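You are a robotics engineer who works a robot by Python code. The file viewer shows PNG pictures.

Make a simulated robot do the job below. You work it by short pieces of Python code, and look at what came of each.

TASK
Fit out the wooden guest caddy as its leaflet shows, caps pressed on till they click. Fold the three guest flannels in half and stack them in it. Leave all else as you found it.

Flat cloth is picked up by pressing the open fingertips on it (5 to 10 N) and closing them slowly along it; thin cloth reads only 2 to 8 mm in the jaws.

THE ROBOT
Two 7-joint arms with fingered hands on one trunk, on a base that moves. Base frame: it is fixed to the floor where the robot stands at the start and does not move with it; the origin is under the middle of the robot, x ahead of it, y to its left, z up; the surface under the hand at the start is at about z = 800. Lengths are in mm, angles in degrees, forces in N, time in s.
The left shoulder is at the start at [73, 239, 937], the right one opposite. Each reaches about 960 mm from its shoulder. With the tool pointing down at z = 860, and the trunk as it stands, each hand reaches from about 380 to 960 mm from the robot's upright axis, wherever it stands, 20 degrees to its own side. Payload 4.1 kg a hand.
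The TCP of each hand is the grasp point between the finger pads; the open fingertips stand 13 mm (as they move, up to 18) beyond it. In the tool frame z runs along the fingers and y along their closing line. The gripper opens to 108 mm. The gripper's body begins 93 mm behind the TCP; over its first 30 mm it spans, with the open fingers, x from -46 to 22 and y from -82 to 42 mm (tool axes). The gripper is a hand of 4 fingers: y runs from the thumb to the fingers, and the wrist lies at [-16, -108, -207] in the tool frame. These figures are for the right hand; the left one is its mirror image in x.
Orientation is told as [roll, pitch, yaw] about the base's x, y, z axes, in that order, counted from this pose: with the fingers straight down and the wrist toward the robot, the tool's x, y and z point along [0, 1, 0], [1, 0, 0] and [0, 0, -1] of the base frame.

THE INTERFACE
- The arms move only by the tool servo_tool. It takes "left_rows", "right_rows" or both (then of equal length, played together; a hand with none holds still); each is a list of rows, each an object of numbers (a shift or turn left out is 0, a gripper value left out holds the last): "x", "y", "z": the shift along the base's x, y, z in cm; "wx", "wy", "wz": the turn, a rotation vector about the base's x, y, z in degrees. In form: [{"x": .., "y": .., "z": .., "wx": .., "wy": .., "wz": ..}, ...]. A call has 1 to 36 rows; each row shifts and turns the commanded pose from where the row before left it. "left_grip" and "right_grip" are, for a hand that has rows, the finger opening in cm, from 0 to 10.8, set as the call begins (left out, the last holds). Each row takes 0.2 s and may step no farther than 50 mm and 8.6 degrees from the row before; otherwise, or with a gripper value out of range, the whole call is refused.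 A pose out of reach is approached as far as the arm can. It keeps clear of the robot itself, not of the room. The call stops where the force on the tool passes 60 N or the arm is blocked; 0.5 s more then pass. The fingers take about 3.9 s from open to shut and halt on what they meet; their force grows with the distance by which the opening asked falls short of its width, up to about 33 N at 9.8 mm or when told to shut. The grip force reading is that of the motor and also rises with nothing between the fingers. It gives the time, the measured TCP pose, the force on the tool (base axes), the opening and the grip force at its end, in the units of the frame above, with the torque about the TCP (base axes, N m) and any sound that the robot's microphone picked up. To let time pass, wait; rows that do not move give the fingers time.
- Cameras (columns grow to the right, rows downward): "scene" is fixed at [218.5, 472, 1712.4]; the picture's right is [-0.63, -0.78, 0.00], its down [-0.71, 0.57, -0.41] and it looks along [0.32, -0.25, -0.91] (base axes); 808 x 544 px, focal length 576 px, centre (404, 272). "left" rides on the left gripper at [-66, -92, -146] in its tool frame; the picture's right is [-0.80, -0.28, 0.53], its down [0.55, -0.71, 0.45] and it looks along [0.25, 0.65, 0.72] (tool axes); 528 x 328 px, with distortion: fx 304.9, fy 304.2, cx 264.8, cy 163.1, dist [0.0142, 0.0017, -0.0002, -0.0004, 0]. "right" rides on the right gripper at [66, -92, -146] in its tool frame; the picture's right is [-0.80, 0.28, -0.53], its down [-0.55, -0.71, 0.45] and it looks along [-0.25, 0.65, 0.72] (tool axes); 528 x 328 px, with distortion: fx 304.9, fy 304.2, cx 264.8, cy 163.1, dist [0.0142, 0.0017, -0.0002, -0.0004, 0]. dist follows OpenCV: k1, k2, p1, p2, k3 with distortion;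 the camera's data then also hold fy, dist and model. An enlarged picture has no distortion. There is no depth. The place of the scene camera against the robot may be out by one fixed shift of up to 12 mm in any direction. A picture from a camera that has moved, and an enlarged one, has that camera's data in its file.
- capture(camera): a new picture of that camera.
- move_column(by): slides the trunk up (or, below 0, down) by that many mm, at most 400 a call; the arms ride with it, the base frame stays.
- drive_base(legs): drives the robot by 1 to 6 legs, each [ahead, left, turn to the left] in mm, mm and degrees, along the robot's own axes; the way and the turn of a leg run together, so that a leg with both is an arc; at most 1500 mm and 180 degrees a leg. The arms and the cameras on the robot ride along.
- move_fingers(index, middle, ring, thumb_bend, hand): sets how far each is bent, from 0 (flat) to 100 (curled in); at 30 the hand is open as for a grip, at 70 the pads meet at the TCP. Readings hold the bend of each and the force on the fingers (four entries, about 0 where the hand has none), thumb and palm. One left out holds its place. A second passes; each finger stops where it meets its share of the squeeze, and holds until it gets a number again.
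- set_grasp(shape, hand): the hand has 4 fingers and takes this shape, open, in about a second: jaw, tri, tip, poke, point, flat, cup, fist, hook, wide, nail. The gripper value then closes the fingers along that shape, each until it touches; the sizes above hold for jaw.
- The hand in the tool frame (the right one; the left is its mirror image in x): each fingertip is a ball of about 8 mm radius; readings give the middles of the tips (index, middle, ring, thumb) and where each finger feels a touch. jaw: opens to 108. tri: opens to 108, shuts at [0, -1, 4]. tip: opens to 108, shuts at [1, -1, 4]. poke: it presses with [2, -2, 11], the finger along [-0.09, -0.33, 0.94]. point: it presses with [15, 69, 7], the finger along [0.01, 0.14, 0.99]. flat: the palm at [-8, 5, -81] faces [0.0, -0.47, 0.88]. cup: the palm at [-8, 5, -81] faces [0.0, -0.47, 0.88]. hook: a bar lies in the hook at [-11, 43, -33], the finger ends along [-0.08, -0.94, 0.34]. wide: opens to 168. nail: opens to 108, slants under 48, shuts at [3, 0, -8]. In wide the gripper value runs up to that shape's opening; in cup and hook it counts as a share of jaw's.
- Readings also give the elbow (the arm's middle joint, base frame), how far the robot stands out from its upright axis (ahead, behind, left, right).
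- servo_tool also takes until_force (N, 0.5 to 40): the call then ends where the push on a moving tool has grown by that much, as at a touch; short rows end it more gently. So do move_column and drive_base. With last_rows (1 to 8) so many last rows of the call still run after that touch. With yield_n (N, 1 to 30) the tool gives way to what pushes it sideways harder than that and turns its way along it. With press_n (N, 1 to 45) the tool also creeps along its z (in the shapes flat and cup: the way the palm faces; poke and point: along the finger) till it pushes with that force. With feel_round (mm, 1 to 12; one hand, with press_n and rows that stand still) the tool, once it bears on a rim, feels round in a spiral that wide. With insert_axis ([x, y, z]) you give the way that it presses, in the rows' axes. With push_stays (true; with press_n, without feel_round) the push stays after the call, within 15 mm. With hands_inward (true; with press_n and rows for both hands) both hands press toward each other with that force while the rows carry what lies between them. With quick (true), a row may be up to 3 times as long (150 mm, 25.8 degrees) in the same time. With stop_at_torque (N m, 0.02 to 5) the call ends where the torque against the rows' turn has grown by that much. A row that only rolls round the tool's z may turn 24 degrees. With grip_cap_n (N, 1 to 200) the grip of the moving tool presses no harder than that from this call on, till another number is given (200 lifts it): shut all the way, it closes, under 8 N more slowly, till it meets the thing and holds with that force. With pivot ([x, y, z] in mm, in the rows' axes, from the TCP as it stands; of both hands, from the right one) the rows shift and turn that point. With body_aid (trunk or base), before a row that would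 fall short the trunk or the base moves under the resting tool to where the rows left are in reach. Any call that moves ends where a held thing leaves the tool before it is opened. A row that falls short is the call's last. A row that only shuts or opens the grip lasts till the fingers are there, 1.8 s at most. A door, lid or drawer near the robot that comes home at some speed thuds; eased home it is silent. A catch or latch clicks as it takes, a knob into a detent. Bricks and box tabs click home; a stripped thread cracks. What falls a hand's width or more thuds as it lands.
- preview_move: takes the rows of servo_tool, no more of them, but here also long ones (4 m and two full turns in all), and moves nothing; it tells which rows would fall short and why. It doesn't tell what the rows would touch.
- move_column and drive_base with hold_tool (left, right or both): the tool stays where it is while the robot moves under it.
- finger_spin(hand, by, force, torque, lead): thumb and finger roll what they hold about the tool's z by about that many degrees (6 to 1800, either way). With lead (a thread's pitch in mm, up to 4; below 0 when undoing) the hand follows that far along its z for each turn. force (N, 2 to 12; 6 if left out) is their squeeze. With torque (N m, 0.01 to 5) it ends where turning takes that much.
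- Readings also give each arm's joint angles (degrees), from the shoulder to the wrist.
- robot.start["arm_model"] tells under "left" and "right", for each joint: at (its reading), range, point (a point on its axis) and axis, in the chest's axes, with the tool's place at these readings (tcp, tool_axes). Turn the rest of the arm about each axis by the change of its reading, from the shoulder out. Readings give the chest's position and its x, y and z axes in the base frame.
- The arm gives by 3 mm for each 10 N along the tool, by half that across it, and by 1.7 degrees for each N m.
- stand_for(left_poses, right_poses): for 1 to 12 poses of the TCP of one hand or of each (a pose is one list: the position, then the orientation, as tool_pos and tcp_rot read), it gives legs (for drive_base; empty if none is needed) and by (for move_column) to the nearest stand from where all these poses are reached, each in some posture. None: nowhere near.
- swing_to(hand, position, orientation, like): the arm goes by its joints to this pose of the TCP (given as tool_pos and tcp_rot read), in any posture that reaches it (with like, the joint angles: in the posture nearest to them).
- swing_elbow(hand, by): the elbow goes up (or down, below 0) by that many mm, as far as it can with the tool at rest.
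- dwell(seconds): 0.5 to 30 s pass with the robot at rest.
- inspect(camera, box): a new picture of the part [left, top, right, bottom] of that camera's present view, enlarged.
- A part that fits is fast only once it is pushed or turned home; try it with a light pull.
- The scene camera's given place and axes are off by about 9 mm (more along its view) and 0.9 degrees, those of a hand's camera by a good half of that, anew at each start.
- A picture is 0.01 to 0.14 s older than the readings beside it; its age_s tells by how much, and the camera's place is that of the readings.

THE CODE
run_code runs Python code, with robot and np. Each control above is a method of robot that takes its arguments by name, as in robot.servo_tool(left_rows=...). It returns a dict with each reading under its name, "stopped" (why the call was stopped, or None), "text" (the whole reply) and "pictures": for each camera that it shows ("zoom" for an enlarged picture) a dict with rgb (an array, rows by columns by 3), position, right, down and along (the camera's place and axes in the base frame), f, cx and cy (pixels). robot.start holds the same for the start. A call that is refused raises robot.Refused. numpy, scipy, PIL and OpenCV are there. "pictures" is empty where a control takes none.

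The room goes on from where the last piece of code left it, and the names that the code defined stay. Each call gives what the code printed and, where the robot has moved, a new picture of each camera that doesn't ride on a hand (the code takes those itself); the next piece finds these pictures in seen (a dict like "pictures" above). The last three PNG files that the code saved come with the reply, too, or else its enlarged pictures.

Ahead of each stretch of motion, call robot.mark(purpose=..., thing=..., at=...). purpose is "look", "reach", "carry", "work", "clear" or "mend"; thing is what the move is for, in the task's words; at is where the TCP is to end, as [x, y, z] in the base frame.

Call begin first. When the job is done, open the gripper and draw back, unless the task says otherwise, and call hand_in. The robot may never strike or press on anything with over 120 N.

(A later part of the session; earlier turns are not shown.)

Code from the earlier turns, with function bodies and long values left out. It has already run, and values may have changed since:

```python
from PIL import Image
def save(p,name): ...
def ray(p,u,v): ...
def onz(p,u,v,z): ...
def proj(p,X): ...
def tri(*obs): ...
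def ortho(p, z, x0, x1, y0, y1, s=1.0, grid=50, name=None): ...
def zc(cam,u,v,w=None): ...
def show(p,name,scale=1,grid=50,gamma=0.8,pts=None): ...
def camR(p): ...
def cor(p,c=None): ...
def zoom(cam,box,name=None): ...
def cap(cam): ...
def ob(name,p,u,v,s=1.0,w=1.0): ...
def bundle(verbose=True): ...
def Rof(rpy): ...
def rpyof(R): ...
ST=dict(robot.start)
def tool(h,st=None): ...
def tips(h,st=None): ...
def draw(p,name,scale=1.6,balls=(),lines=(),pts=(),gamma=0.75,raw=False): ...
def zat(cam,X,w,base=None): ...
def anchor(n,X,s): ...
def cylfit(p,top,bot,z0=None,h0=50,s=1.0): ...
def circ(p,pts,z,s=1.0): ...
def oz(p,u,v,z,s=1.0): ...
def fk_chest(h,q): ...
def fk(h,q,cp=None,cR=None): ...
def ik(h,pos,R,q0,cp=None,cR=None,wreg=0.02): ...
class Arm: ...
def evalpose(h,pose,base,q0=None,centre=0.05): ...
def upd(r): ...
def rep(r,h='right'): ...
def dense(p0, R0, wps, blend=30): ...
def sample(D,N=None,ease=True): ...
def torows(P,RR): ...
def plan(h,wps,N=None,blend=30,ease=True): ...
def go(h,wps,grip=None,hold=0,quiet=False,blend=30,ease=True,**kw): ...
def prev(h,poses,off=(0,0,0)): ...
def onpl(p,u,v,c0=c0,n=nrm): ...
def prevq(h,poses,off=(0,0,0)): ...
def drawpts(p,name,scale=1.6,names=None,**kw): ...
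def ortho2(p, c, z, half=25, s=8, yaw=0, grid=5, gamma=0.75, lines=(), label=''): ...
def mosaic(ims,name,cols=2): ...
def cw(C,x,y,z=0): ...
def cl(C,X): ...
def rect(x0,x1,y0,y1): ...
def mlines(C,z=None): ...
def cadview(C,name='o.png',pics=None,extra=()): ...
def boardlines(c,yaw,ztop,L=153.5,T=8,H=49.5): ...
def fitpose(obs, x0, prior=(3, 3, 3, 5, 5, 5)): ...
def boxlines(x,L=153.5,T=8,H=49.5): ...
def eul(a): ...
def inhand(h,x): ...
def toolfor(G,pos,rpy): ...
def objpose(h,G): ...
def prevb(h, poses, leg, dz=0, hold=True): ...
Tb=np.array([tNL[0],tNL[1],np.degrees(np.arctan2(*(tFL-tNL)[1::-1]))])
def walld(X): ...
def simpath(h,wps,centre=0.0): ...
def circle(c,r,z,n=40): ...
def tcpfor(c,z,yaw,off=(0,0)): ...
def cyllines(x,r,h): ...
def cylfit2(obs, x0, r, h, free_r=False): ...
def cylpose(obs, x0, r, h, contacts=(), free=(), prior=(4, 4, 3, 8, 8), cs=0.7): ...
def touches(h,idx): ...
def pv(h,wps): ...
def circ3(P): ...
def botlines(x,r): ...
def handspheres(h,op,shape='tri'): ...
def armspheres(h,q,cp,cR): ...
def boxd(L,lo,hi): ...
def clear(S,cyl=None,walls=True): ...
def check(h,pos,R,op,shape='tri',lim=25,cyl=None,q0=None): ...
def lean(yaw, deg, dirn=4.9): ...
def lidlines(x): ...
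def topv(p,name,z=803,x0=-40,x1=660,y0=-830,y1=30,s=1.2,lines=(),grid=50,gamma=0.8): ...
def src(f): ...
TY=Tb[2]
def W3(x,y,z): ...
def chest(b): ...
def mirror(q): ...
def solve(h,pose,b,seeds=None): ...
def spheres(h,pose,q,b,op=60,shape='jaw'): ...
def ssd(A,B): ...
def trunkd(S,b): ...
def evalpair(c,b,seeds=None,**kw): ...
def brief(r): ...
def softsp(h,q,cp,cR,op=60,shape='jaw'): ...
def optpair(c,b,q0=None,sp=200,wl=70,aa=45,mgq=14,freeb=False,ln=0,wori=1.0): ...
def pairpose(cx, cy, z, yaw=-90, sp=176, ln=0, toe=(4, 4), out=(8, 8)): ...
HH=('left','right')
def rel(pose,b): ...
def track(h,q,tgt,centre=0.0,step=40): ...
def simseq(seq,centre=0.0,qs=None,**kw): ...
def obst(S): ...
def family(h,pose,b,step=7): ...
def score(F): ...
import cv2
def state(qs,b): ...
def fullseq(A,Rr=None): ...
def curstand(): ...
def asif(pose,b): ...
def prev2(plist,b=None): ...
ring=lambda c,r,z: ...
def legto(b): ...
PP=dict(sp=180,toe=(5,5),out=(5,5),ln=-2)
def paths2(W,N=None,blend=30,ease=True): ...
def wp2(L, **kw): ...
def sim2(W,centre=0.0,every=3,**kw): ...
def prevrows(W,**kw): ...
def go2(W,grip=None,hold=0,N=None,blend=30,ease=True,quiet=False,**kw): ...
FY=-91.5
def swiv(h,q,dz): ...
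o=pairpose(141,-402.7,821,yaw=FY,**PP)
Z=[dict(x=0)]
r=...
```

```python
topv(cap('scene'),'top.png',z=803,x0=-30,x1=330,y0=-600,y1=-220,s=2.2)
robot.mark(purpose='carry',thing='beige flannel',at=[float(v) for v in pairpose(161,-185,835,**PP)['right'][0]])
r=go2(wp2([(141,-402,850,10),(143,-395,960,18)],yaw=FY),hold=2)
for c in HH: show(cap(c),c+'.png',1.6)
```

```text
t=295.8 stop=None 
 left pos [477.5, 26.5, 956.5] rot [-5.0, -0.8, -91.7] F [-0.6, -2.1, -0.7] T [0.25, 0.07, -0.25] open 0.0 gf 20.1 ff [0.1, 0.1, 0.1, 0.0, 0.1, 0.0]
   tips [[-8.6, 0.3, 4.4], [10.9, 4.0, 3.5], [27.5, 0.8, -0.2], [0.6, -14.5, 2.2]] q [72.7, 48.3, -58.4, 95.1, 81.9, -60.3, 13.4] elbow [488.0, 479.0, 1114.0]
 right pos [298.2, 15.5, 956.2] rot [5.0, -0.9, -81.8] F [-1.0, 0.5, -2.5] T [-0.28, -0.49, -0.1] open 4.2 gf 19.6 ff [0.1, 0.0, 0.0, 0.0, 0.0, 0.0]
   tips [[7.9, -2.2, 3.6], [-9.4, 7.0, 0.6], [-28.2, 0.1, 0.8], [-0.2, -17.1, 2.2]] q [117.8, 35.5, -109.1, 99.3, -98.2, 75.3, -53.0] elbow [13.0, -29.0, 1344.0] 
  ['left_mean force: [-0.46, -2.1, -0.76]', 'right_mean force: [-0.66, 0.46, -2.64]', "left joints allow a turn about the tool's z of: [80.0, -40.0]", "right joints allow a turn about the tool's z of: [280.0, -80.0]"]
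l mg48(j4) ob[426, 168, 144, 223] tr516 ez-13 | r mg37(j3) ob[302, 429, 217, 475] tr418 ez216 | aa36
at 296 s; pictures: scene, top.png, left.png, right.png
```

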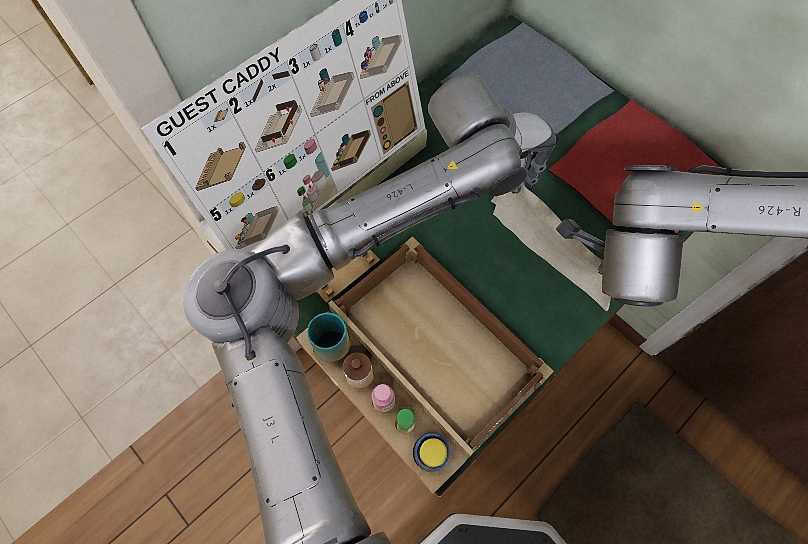

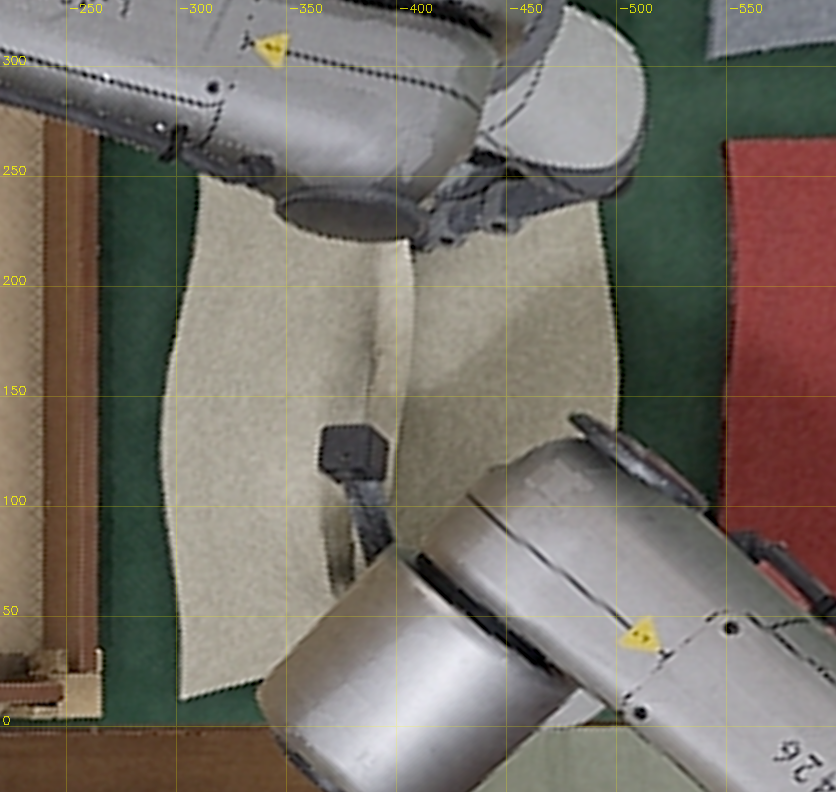

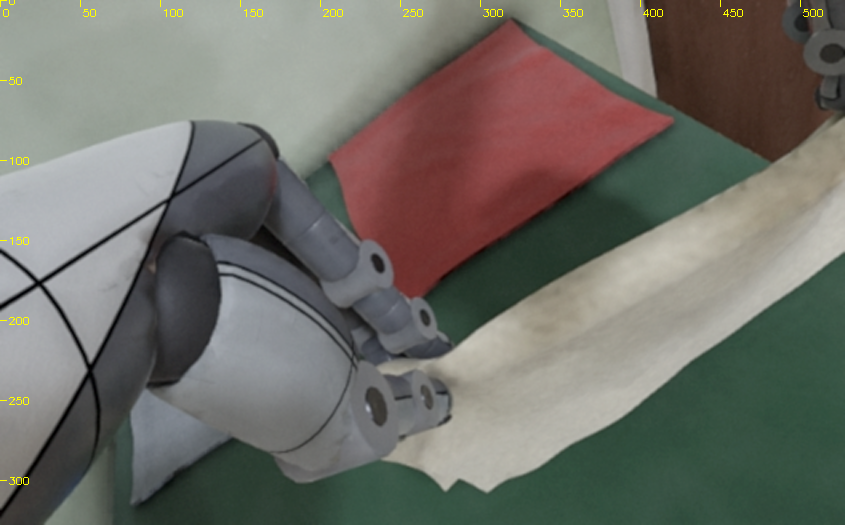

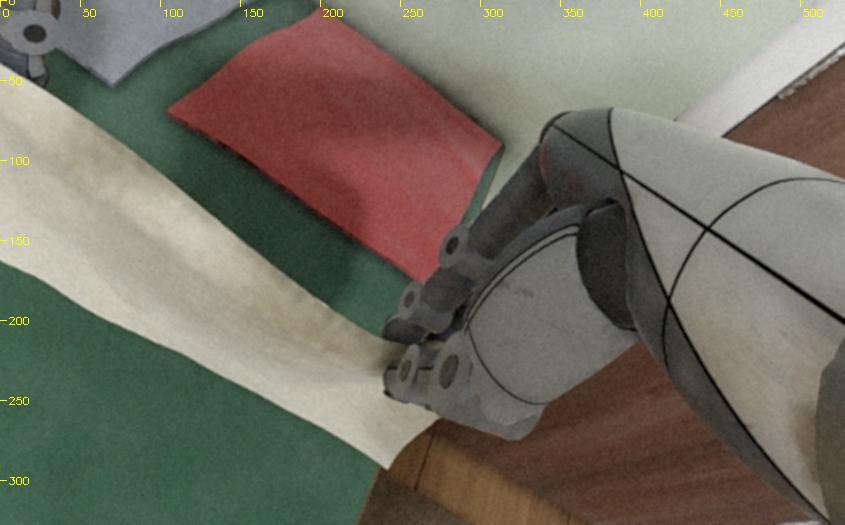

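```python
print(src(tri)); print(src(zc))
zs=zc('scene',552,250,160);show(zs,'z.png',1.4)
pl=cap('left');pr=cap('right')
zl=zc('left',290,285,110);show(zl,'zl.png',1.4)
zr=zc('right',245,270,110);show(zr,'zr.png',1.4)
```

```text
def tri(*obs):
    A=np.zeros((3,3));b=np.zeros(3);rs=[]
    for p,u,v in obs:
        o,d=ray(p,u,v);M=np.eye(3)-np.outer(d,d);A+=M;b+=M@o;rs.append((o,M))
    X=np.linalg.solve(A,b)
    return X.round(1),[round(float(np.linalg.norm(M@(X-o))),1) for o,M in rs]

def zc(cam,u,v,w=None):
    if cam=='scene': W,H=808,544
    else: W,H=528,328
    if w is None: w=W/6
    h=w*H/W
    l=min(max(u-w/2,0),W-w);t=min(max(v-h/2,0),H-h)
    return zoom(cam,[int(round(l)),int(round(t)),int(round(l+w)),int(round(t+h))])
at 296 s; pictures: z.png, zl.png, zr.png
```

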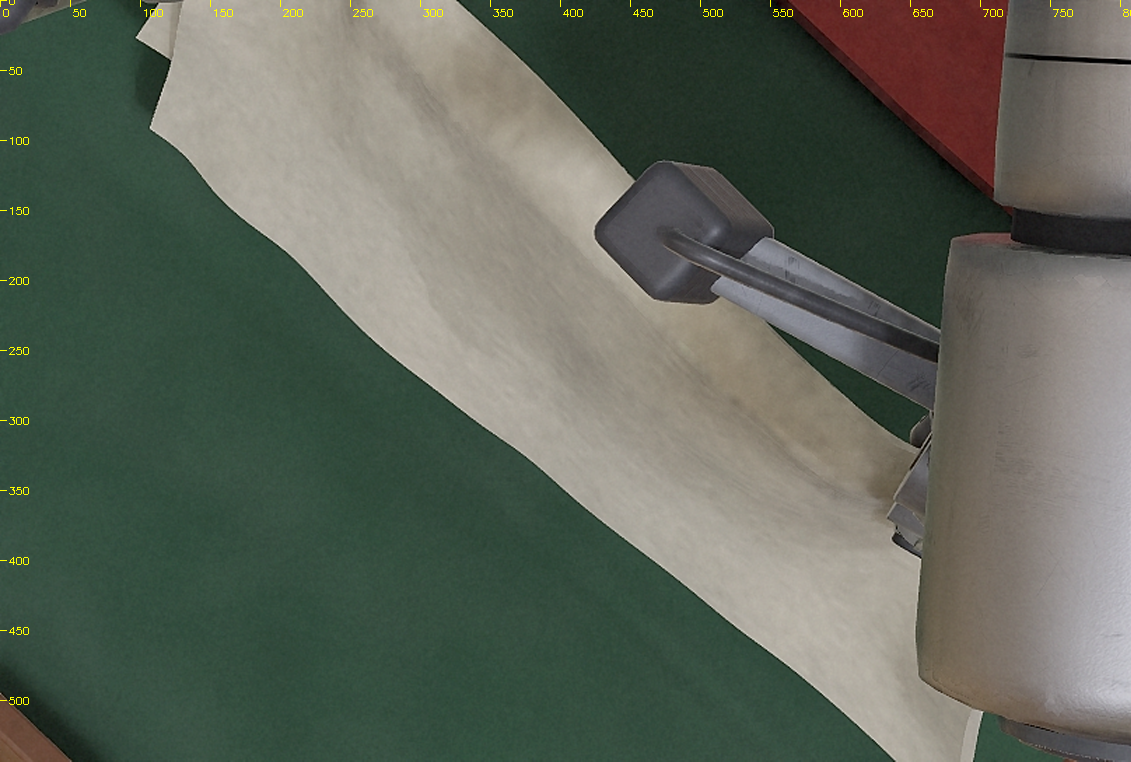

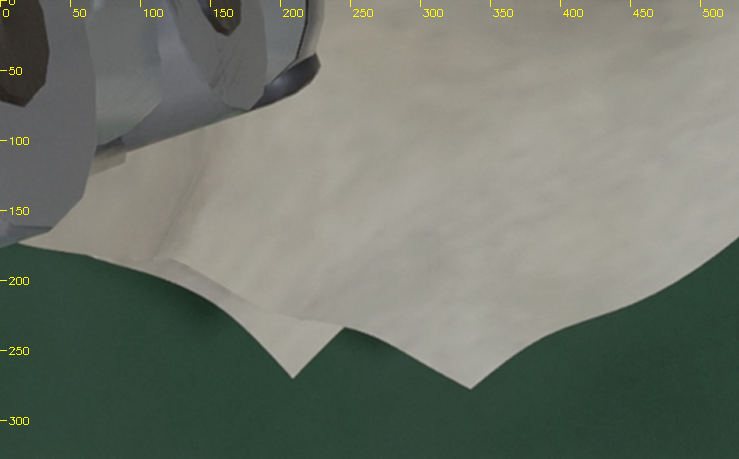

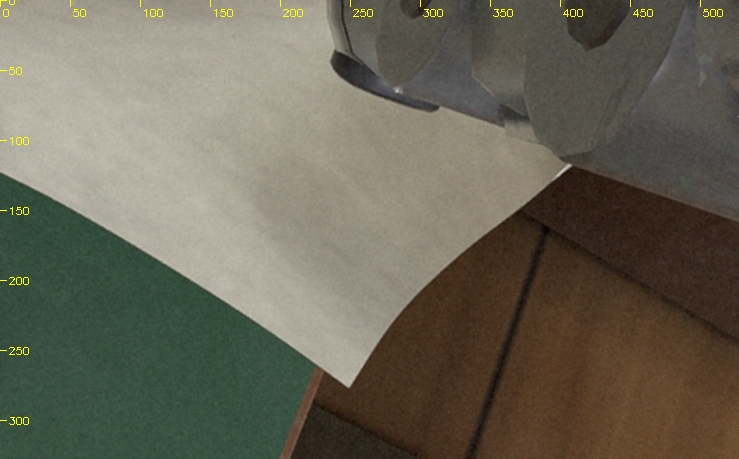

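```python
def T_(X): return np.round([*cl(Tb,X),X[2]],1).tolist()
def t2(*obs):
    X,e=tri(*[(cor(p),(u+.5)/s-.5,(v+.5)/s-.5) for p,u,v,s in obs]);return T_(X),e
print(t2((zs,150,128,1.4),(zl,471,388,1.4)))
print(t2((zs,136,38,1.4),(zl,293,377,1.4)))
z2=zc('scene',600,300,70);show(z2,'z.png',1.0)
for h in HH: print(h,T_(tool(h)[0]),[T_(X) for X in tips(h)])
```

```text
([258.5, -382.8, 844.8], [1.0, 1.0])
([271.3, -387.4, 867.0], [0.9, 0.9])
left [232.9, -398.4, 956.5] [[223.9, -397.7, 952.9], [242.9, -403.6, 952.1], [260.0, -402.3, 954.3], [234.9, -384.1, 954.1]]
right [53.3, -394.1, 956.2] [[61.3, -391.5, 953.3], [44.4, -401.7, 954.9], [25.3, -395.9, 952.9], [52.3, -377.1, 953.7]]
at 296 s; pictures: z.png
```

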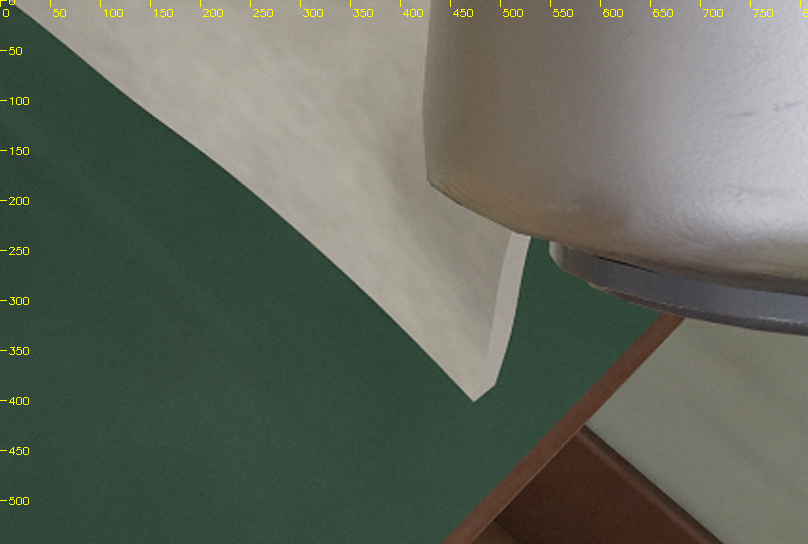

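```python
print(t2((z2,474,401,1.0),(zr,349,387,1.4)))
def ony(p,u,v,y,s=1.0):
    o,d=ray(cor(p),(u+.5)/s-.5,(v+.5)/s-.5);a=np.radians(TY);n=np.array([-np.sin(a),np.cos(a),0]);return o+d*((W3(0,y,0)-o)@n)/(d@n)
for y in (-380,-385,-390): print(y,T_(ony(z2,495,385,y)),T_(ony(z2,474,401,y)))
def sidev(p,name,y,x0=-20,x1=330,z0=800,z1=1000,s=3):
    xs=np.arange(x1,x0,-1/s);zs_=np.arange(z1,z0,-1/s);Xl,Zl=np.meshgrid(xs,zs_);a=np.radians(TY)
    P=np.stack([Tb[0]+np.cos(a)*Xl-np.sin(a)*y,Tb[1]+np.sin(a)*Xl+np.cos(a)*y,Zl],-1)
    uv=proj(cor(p),P).astype(np.float32);im=cv2.remap(p['rgb'],uv[...,0],uv[...,1],cv2.INTER_CUBIC).copy()
    for x in range(0,x1,50): c=int((x1-x)*s);cv2.line(im,(c,0),(c,im.shape[0]),(255,255,0),1);cv2.putText(im,str(x),(c+2,12),0,0.4,(255,255,0),1)
    for z in range(z0,z1,25): c=int((z1-z)*s);cv2.line(im,(0,c),(im.shape[1],c),(255,255,0),1);cv2.putText(im,str(z),(2,c-2),0,0.4,(255,255,0),1)
    Image.fromarray(im).save(name)
sidev(zc('scene',552,250,220),'side.png',-387)
```

```text
([10.5, -382.8, 850.0], [0.2, 0.2])
-380 [9.6, -380.0, 863.5] [10.3, -380.0, 855.9]
-385 [9.8, -385.0, 854.0] [10.4, -385.0, 846.3]
-390 [10.0, -390.0, 844.5] [10.6, -390.0, 836.6]
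at 296 s; pictures: side.png
```

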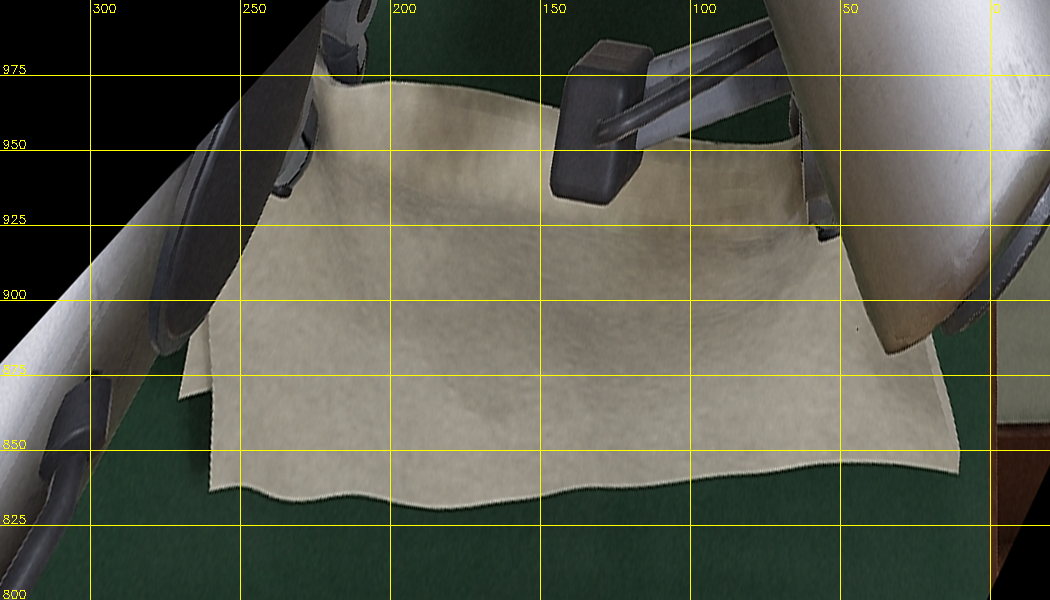

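```python
def hclear(o,op,lim=30):
    out={}
    for h in HH:
        S=handspheres(h,op,'jaw');S[:,:3]=S[:,:3]@o[h][1].T+o[h][0];out[h]={k:v for k,v in clear(S).items() if v[0]<lim}
    return out
for c,ln,op in [((166,-97,935),-0.7,0),((166,-140,880),-5,0),((166,-188,842),-10,0),((166,-188,842),-10,24),((166,-188,836),-12,24),((166,-188,842),0,24)]:
    k=dict(PP);k['ln']=ln;print(c,ln,op,hclear(pairpose(*c,**k),op))
W=wp2([(158,-280,990,30,{},60),(166,-190,990,28,{},40),(166,-98,938,16)])
print(prevrows(W));qs=sim2(W,0,every=4)
W2=wp2([(158,-280,990,30,{},60),(166,-190,990,28,{},40),(166,-98,938,16),(166,-188,842,16,dict(ln=-10))])
print(prevrows(W2));qs=sim2(W2,0,every=100)
```

```text
(166, -97, 935) -0.7 0 {'left': {}, 'right': {}}
(166, -140, 880) -5 0 {'left': {'far': (18.1, 12)}, 'right': {'near': (25.6, 12)}}
(166, -188, 842) -10 0 {'left': {'table': (29.2, 18), 'long': (1.2, 14), 'far': (12.1, 13)}, 'right': {'table': (29.2, 18), 'long': (1.1, 14), 'near': (20.8, 13)}}
(166, -188, 842) -10 24 {'left': {'table': (27.0, 18), 'long': (-1.8, 13), 'far': (12.7, 13)}, 'right': {'table': (27.0, 18), 'long': (-2.0, 13), 'near': (21.4, 13)}}
(166, -188, 836) -12 24 {'left': {'table': (20.3, 18), 'long': (-3.6, 14), 'far': (12.7, 14)}, 'right': {'table': (20.3, 18), 'long': (-3.7, 14), 'near': (21.3, 14)}}
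(166, -188, 842) 0 24 {'left': {'table': (27.6, 12), 'long': (-8.6, 14), 'far': (12.4, 14)}, 'right': {'table': (27.6, 12), 'long': (-8.6, 14), 'near': (21.1, 14)}}
every row is in reach
  0 [0, 0] l mg49(j4) ob[425, 168, 143, 223] tr516 ez-14 | r mg37(j3) ob[303, 425, 215, 472] tr420 ez213 | aa37
  4 [0, 0] l mg34(j4) ob[516, 185, 192, 205] tr536 ez3 | r mg34(j6) ob[347, 418, 233, 457] tr367 ez234 | aa37
  8 [0, 0] l mg22(j4) ob[619, 184, 210, 212] tr508 ez26 | r mg30(j6) ob[409, 404, 209, 443] tr319 ez239 | aa37
  12 [0, 0] l mg16(j4) ob[682, 175, 179, 220] tr495 ez41 | r mg29(j6) ob[455, 391, 178, 437] tr297 ez223 | aa32
  16 [0, 0] l mg12(j4) ob[726, 169, 154, 220] tr489 ez58 | r mg25(j2) ob[490, 381, 153, 435] tr286 ez204 | aa26
every row is in reach
  0 [0, 0] l mg49(j4) ob[425, 168, 143, 223] tr516 ez-14 | r mg37(j3) ob[303, 425, 215, 472] tr420 ez213 | aa37
  23 [0, 0] l mg21(j4) ob[661, 136, 45, 220] tr499 ez-48 | r mg20(j2) ob[482, 347, 44, 432] tr303 ez148 | aa26
at 296 s; pictures: scene
```

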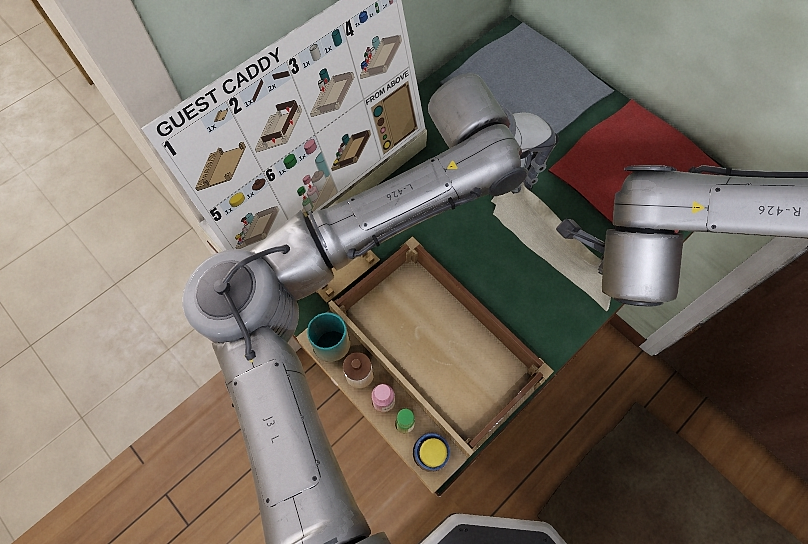

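```python
r=go2(W,hold=2)
for c in HH: show(cap(c),c+'.png',1.6)
show(zc('scene',420,350,300),'z.png',1.3)
```

```text
t=301.6 stop=None 
 left pos [475.1, 328.0, 937.5] rot [-4.9, -0.7, -90.0] F [0.0, -2.8, 0.9] T [0.47, 0.16, -0.18] open 0.0 gf 20.2 ff [0.0, 0.0, 0.0, 0.0, 0.1, 0.1]
   tips [[-8.6, 0.3, 4.4], [10.9, 4.0, 3.5], [27.5, 0.8, -0.2], [0.6, -14.5, 2.2]] q [46.7, 93.6, -47.8, 132.3, 94.4, -44.5, 6.2] elbow [436.0, 774.0, 1186.0]
 right pos [295.5, 312.0, 938.5] rot [5.1, -0.4, -80.2] F [0.5, -2.4, -1.0] T [0.43, -0.39, 0.23] open 4.2 gf 19.7 ff [0.0, 0.0, 0.0, 0.0, 0.0, 0.0]
   tips [[7.9, -2.2, 3.6], [-9.4, 7.0, 0.6], [-28.2, 0.1, 0.8], [-0.2, -17.1, 2.2]] q [118.0, 3.4, -88.2, 95.1, -92.7, 96.3, -28.5] elbow [144.0, 131.0, 1289.0] 
  ['left_mean force: [0.04, -2.83, 1.02]', 'right_mean force: [0.25, -2.14, -0.73]', "left joints allow a turn about the tool's z of: [190.0, -40.0]", "right joints allow a turn about the tool's z of: [10.0, -120.0]"]
l mg11(j4) ob[727, 174, 156, 225] tr484 ez58 | r mg18(j6) ob[453, 385, 155, 438] tr282 ez160 | aa26
at 302 s; pictures: scene, left.png, right.png, z.png
```

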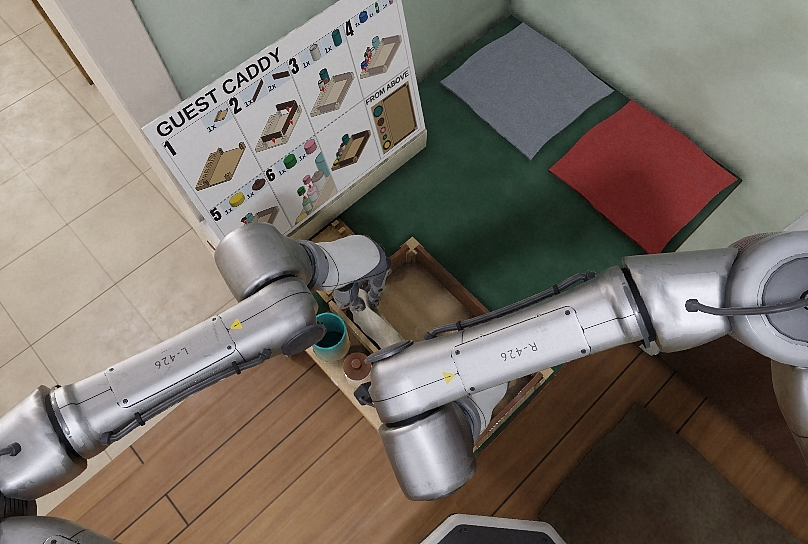

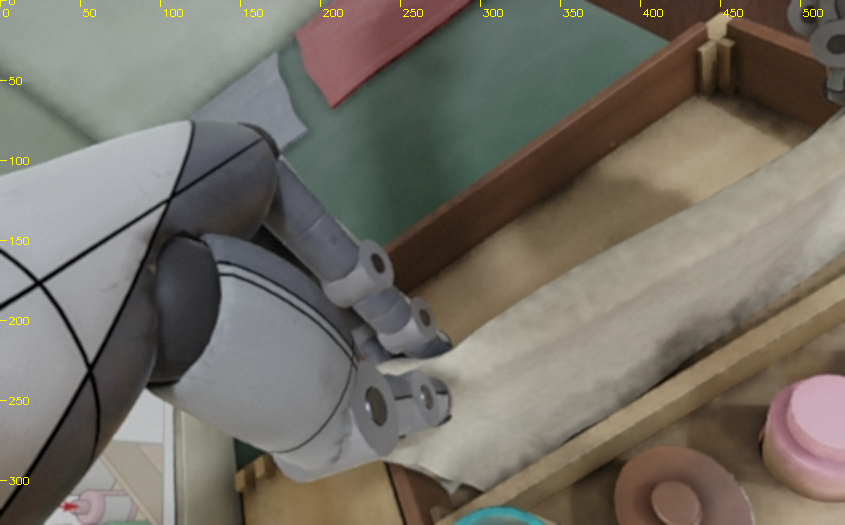

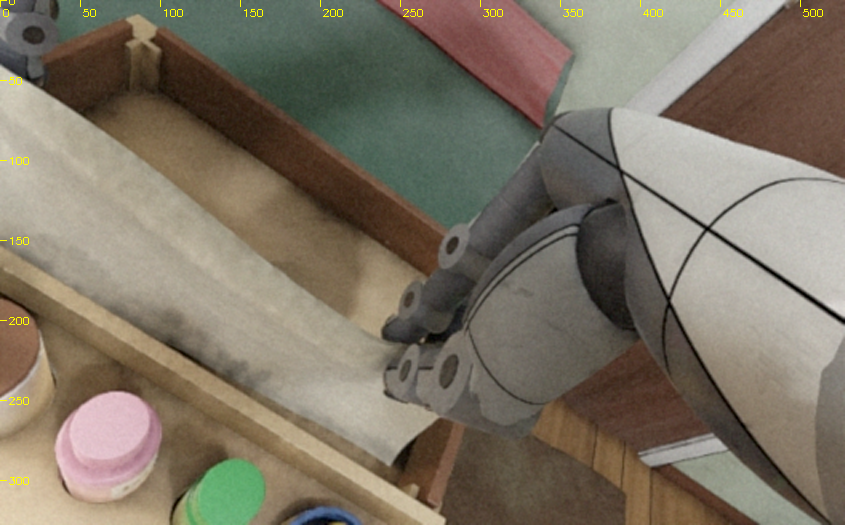

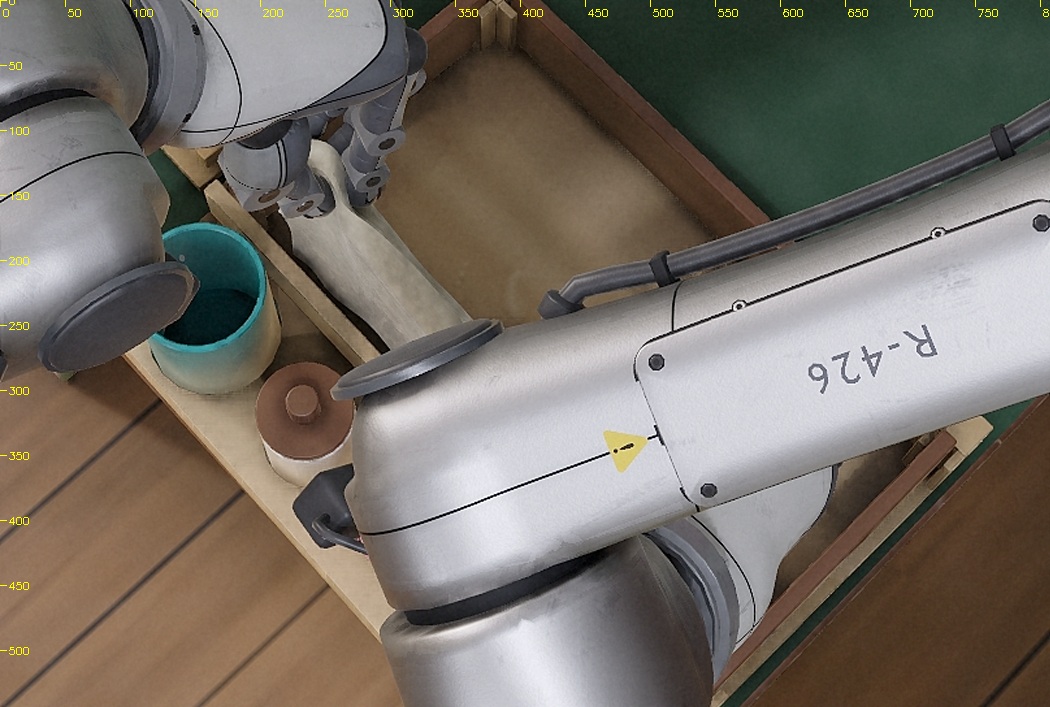

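```python
W=wp2([(166,-112,922,11,dict(ln=-2),10),(166,-150,884,13,dict(ln=-6),15),(166,-184,840,10,dict(ln=-11))])
k=dict(PP);k['ln']=-11;print(hclear(pairpose(166,-184,840,**k),22))
r=go2(W,hold=1)
for c in HH: show(cap(c),c+'.png',1.6)
show(zc('scene',440,340,300),'z.png',1.3)
```

```text
{'left': {'table': (24.8, 18), 'long': (1.4, 14), 'far': (12.7, 13)}, 'right': {'table': (24.8, 18), 'long': (1.2, 14), 'near': (21.3, 13)}}
t=305.3 stop=None 
 left pos [482.0, 242.2, 840.5] rot [-4.2, -11.0, -90.2] F [-1.2, -0.9, 0.7] T [0.19, 0.06, 0.03] open 0.0 gf 20.1 ff [0.1, 0.0, 0.1, 0.1, 0.0, 0.0]
   tips [[-8.6, 0.3, 4.4], [10.9, 4.0, 3.5], [27.5, 0.8, -0.2], [0.6, -14.5, 2.2]] q [38.4, 76.3, -52.5, 123.8, 70.0, -33.2, 11.6] elbow [461.0, 724.0, 1077.0]
 right pos [302.6, 227.1, 840.4] rot [3.7, -10.9, -80.0] F [0.1, 0.9, 0.9] T [0.06, -0.32, 0.03] open 4.2 gf 20.2 ff [0.0, 0.0, 0.2, 0.0, 0.0, 0.0]
   tips [[7.9, -2.2, 3.6], [-9.4, 7.0, 0.6], [-28.2, 0.1, 0.8], [-0.2, -17.1, 2.2]] q [111.7, -0.1, -102.8, 93.7, -103.5, 94.0, -26.1] elbow [158.0, 126.0, 1236.0] 
  ["left joints allow a turn about the tool's z of: [190.0, -40.0]", "right joints allow a turn about the tool's z of: [220.0, -160.0]"]
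l mg20(j4) ob[668, 138, 44, 222] tr495 ez-51 | r mg21(j6) ob[447, 349, 42, 435] tr298 ez107 | aa26
at 305 s; pictures: scene, left.png, right.png, z.png
```

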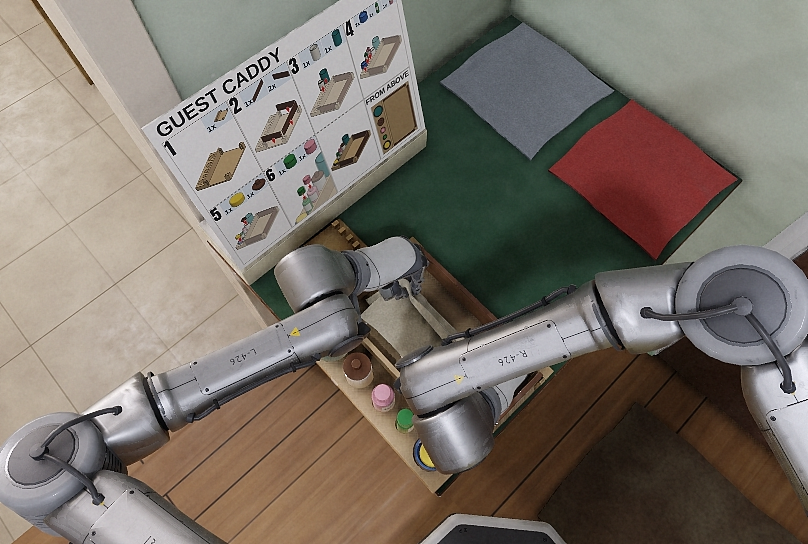

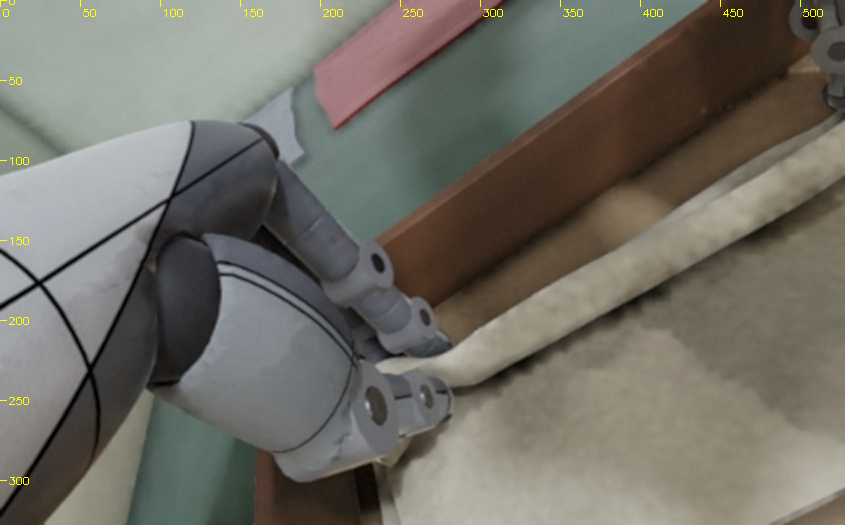

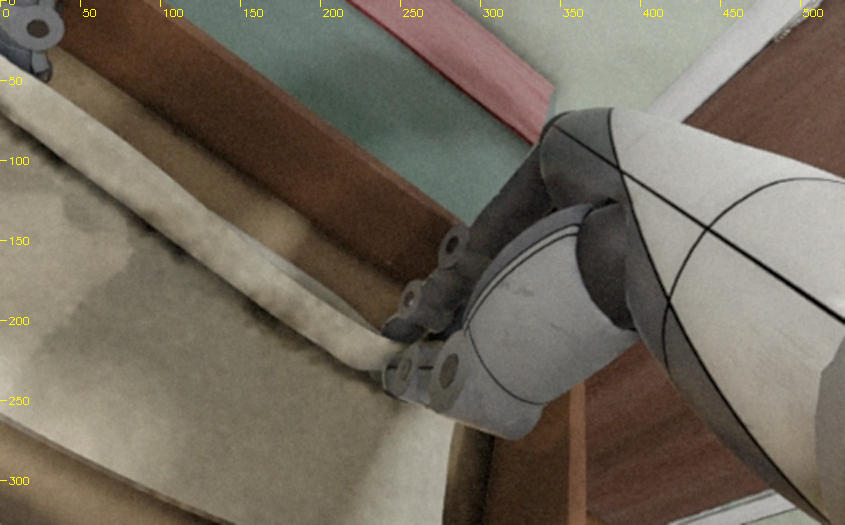

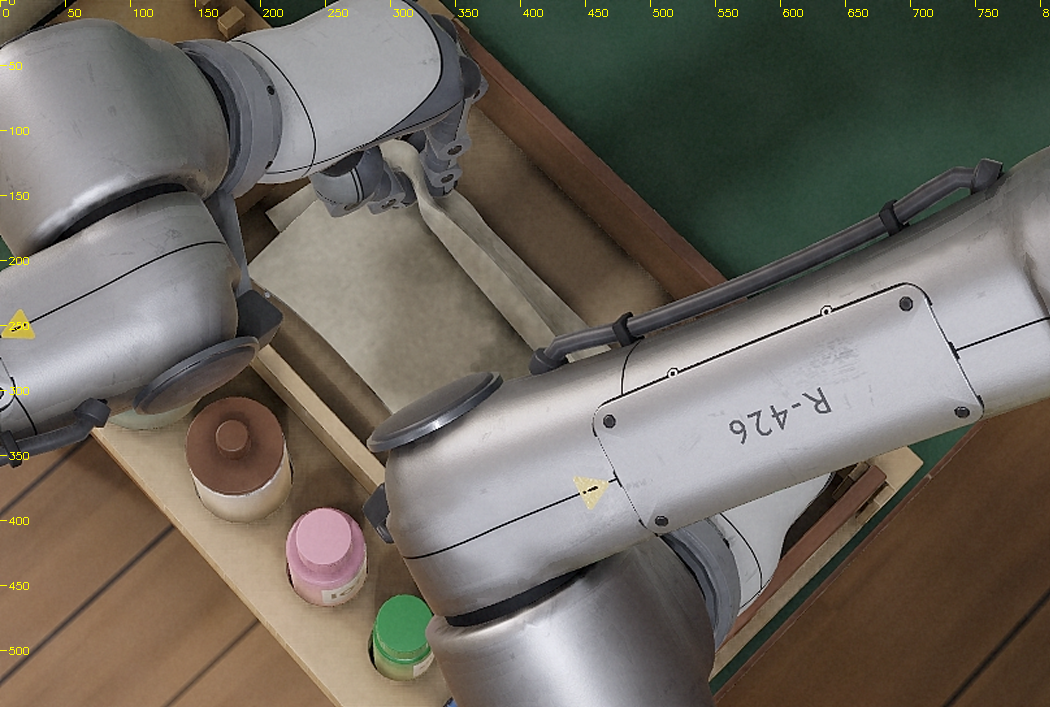

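```python
zl=zc('left',400,160,260);show(zl,'zl.png',1.8)
zr=zc('right',130,160,260);show(zr,'zr.png',1.8)
zs=zc('scene',425,305,135);show(zs,'z.png',1.3)
```

```text
at 305 s; pictures: zl.png, zr.png, z.png
```

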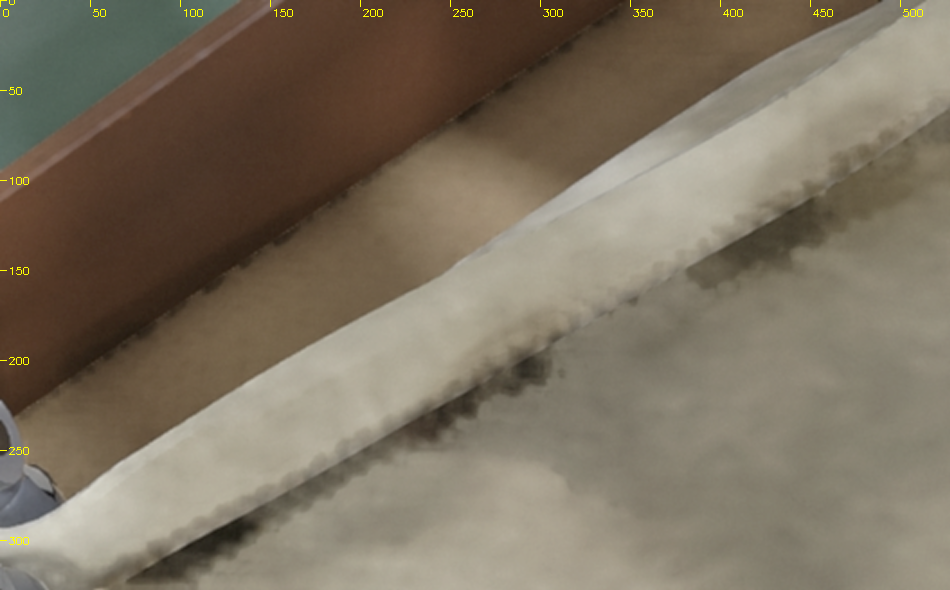

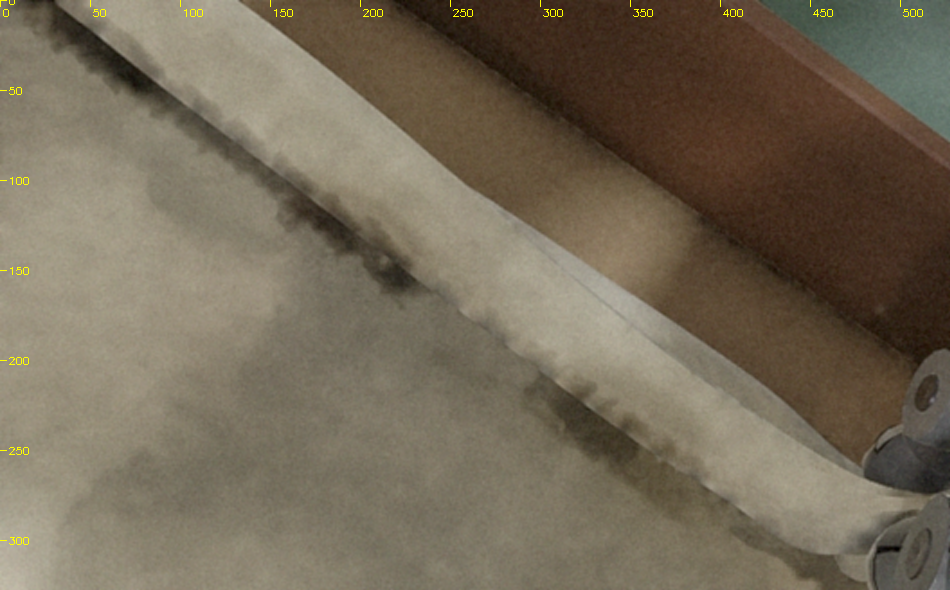

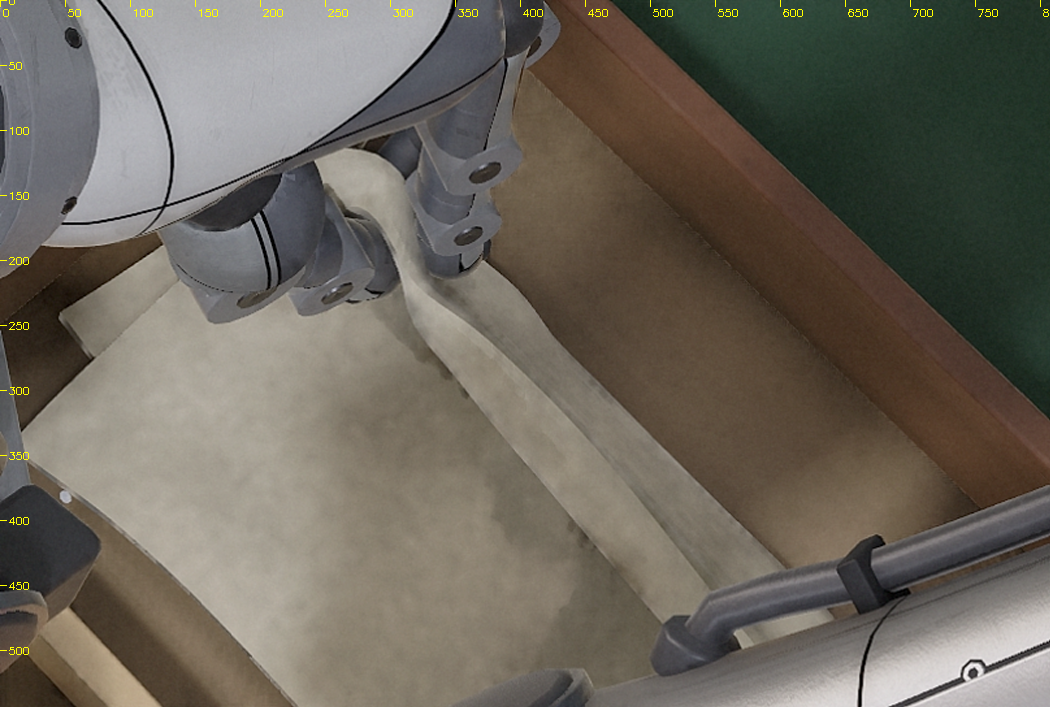

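```python
for n,u,v,z in [('top corner',20,440,817),('free edge',290,700,817),('bottom corner',60,315,814),('bulge',525,300,819),('bulge',780,565,819),('ridge back',420,330,845),('ridge back',650,620,840),('ridge front',700,570,843)]:
    print(n,T_(oz(zs,u,v,z,1.3)))
# ridge rear silhouette from two views
for u,v in [(300,480),(600,320)]:
    print([T_(oz(zl,u,v,z,1.8)) for z in (825,835,845)])
print([T_(oz(zs,560,510,z,1.3)) for z in (825,835,845)])
for c,ln,op in [((166,-196,850),-11,0),((166,-202,856),-5,0),((166,-204,860),0,0),((166,-204,860),0,20),((166,-208,864),10,0),((166,-196,850),-20,20),((166,-204,856),-20,20)]:
    k=dict(PP);k['ln']=ln;print(c,ln,op,hclear(pairpose(*c,**k),op,14))
```

```text
top corner [281.8, -97.0, 817.0]
free edge [201.3, -100.4, 817.0]
bottom corner [298.3, -122.4, 814.0]
bulge [231.7, -196.3, 819.0]
bulge [152.9, -194.2, 819.0]
ridge back [234.8, -168.1, 845.0]
ridge back [158.8, -160.6, 840.0]
ridge front [159.0, -174.6, 843.0]
[[207.2, -171.5, 825.0], [207.5, -163.9, 835.0], [207.6, -156.2, 845.0]]
[[158.2, -166.1, 825.0], [161.8, -158.9, 835.0], [165.3, -151.6, 845.0]]
[[191.4, -167.4, 825.0], [189.2, -164.8, 835.0], [187.0, -162.2, 845.0]]
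(166, -196, 850) -11 0 {'left': {'long': (-0.8, 13), 'far': (12.2, 13)}, 'right': {'long': (-1.0, 13)}}
(166, -202, 856) -5 0 {'left': {'long': (-4.5, 13), 'far': (12.7, 13)}, 'right': {'long': (-4.6, 13)}}
(166, -204, 860) 0 0 {'left': {'long': (-3.3, 13), 'far': (13.1, 13)}, 'right': {'long': (-3.3, 13)}}
(166, -204, 860) 0 20 {'left': {'long': (-1.5, 13)}, 'right': {'long': (-1.5, 13)}}
(166, -208, 864) 10 0 {'left': {'long': (-4.4, 13), 'far': (12.8, 13)}, 'right': {'long': (-4.4, 13)}}
(166, -196, 850) -20 20 {'left': {'long': (1.5, 13)}, 'right': {'long': (1.4, 13)}}
(166, -204, 856) -20 20 {'left': {'long': (-1.4, 12)}, 'right': {'long': (-1.6, 12)}}
at 305 s; pictures: none, as the robot has not moved
```

```python
k=dict(PP);k['ln']=3;print(hclear(pairpose(166,-194,860,**k),0,14))
W=wp2([(166,-187,852,8,dict(ln=-6),5),(166,-194,860,6,dict(ln=3))])
r=go2(W,hold=1)
zl=cap('left');show(zl,'zl.png',1.6)
zr=cap('right');show(zr,'zr.png',1.6)
zs=zc('scene',425,305,160);show(zs,'z.png',1.3)
```

```text
{'left': {'long': (0.2, 13), 'far': (12.7, 13)}, 'right': {'long': (0.1, 13)}}
t=307.0 stop=None 
 left pos [483.8, 232.4, 859.6] rot [-5.1, 2.8, -90.1] F [-1.4, -2.0, 0.2] T [0.45, 0.04, -0.08] open 0.0 gf 19.5 ff [0.1, 0.0, 0.0, 0.0, 0.0, 0.1]
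   tips [[-8.6, 0.3, 4.4], [10.9, 4.0, 3.5], [27.1, -0.1, 0.2], [0.6, -14.5, 2.2]] q [50.9, 72.3, -55.9, 120.5, 78.1, -52.0, 13.7] elbow [482.0, 673.0, 1095.0]
 right pos [303.7, 217.1, 859.9] rot [5.5, 2.8, -80.3] F [1.5, -0.3, -0.8] T [0.03, -0.08, -0.22] open 4.2 gf 19.9 ff [0.0, 0.0, 0.1, 0.0, 0.0, 0.1]
   tips [[7.9, -2.2, 3.6], [-9.4, 7.0, 0.6], [-28.2, 0.1, 0.8], [-0.2, -17.1, 2.2]] q [108.9, 11.3, -98.3, 98.2, -101.6, 85.8, -31.2] elbow [127.0, 56.0, 1250.0] 
  ["left joints allow a turn about the tool's z of: [190.0, -40.0]", "right joints allow a turn about the tool's z of: [290.0, -190.0]"]
l mg23(j4) ob[621, 152, 94, 213] tr507 ez-33 | r mg29(j6) ob[379, 366, 92, 439] tr319 ez120 | aa33
at 307 s; pictures: scene, zl.png, zr.png, z.png
```

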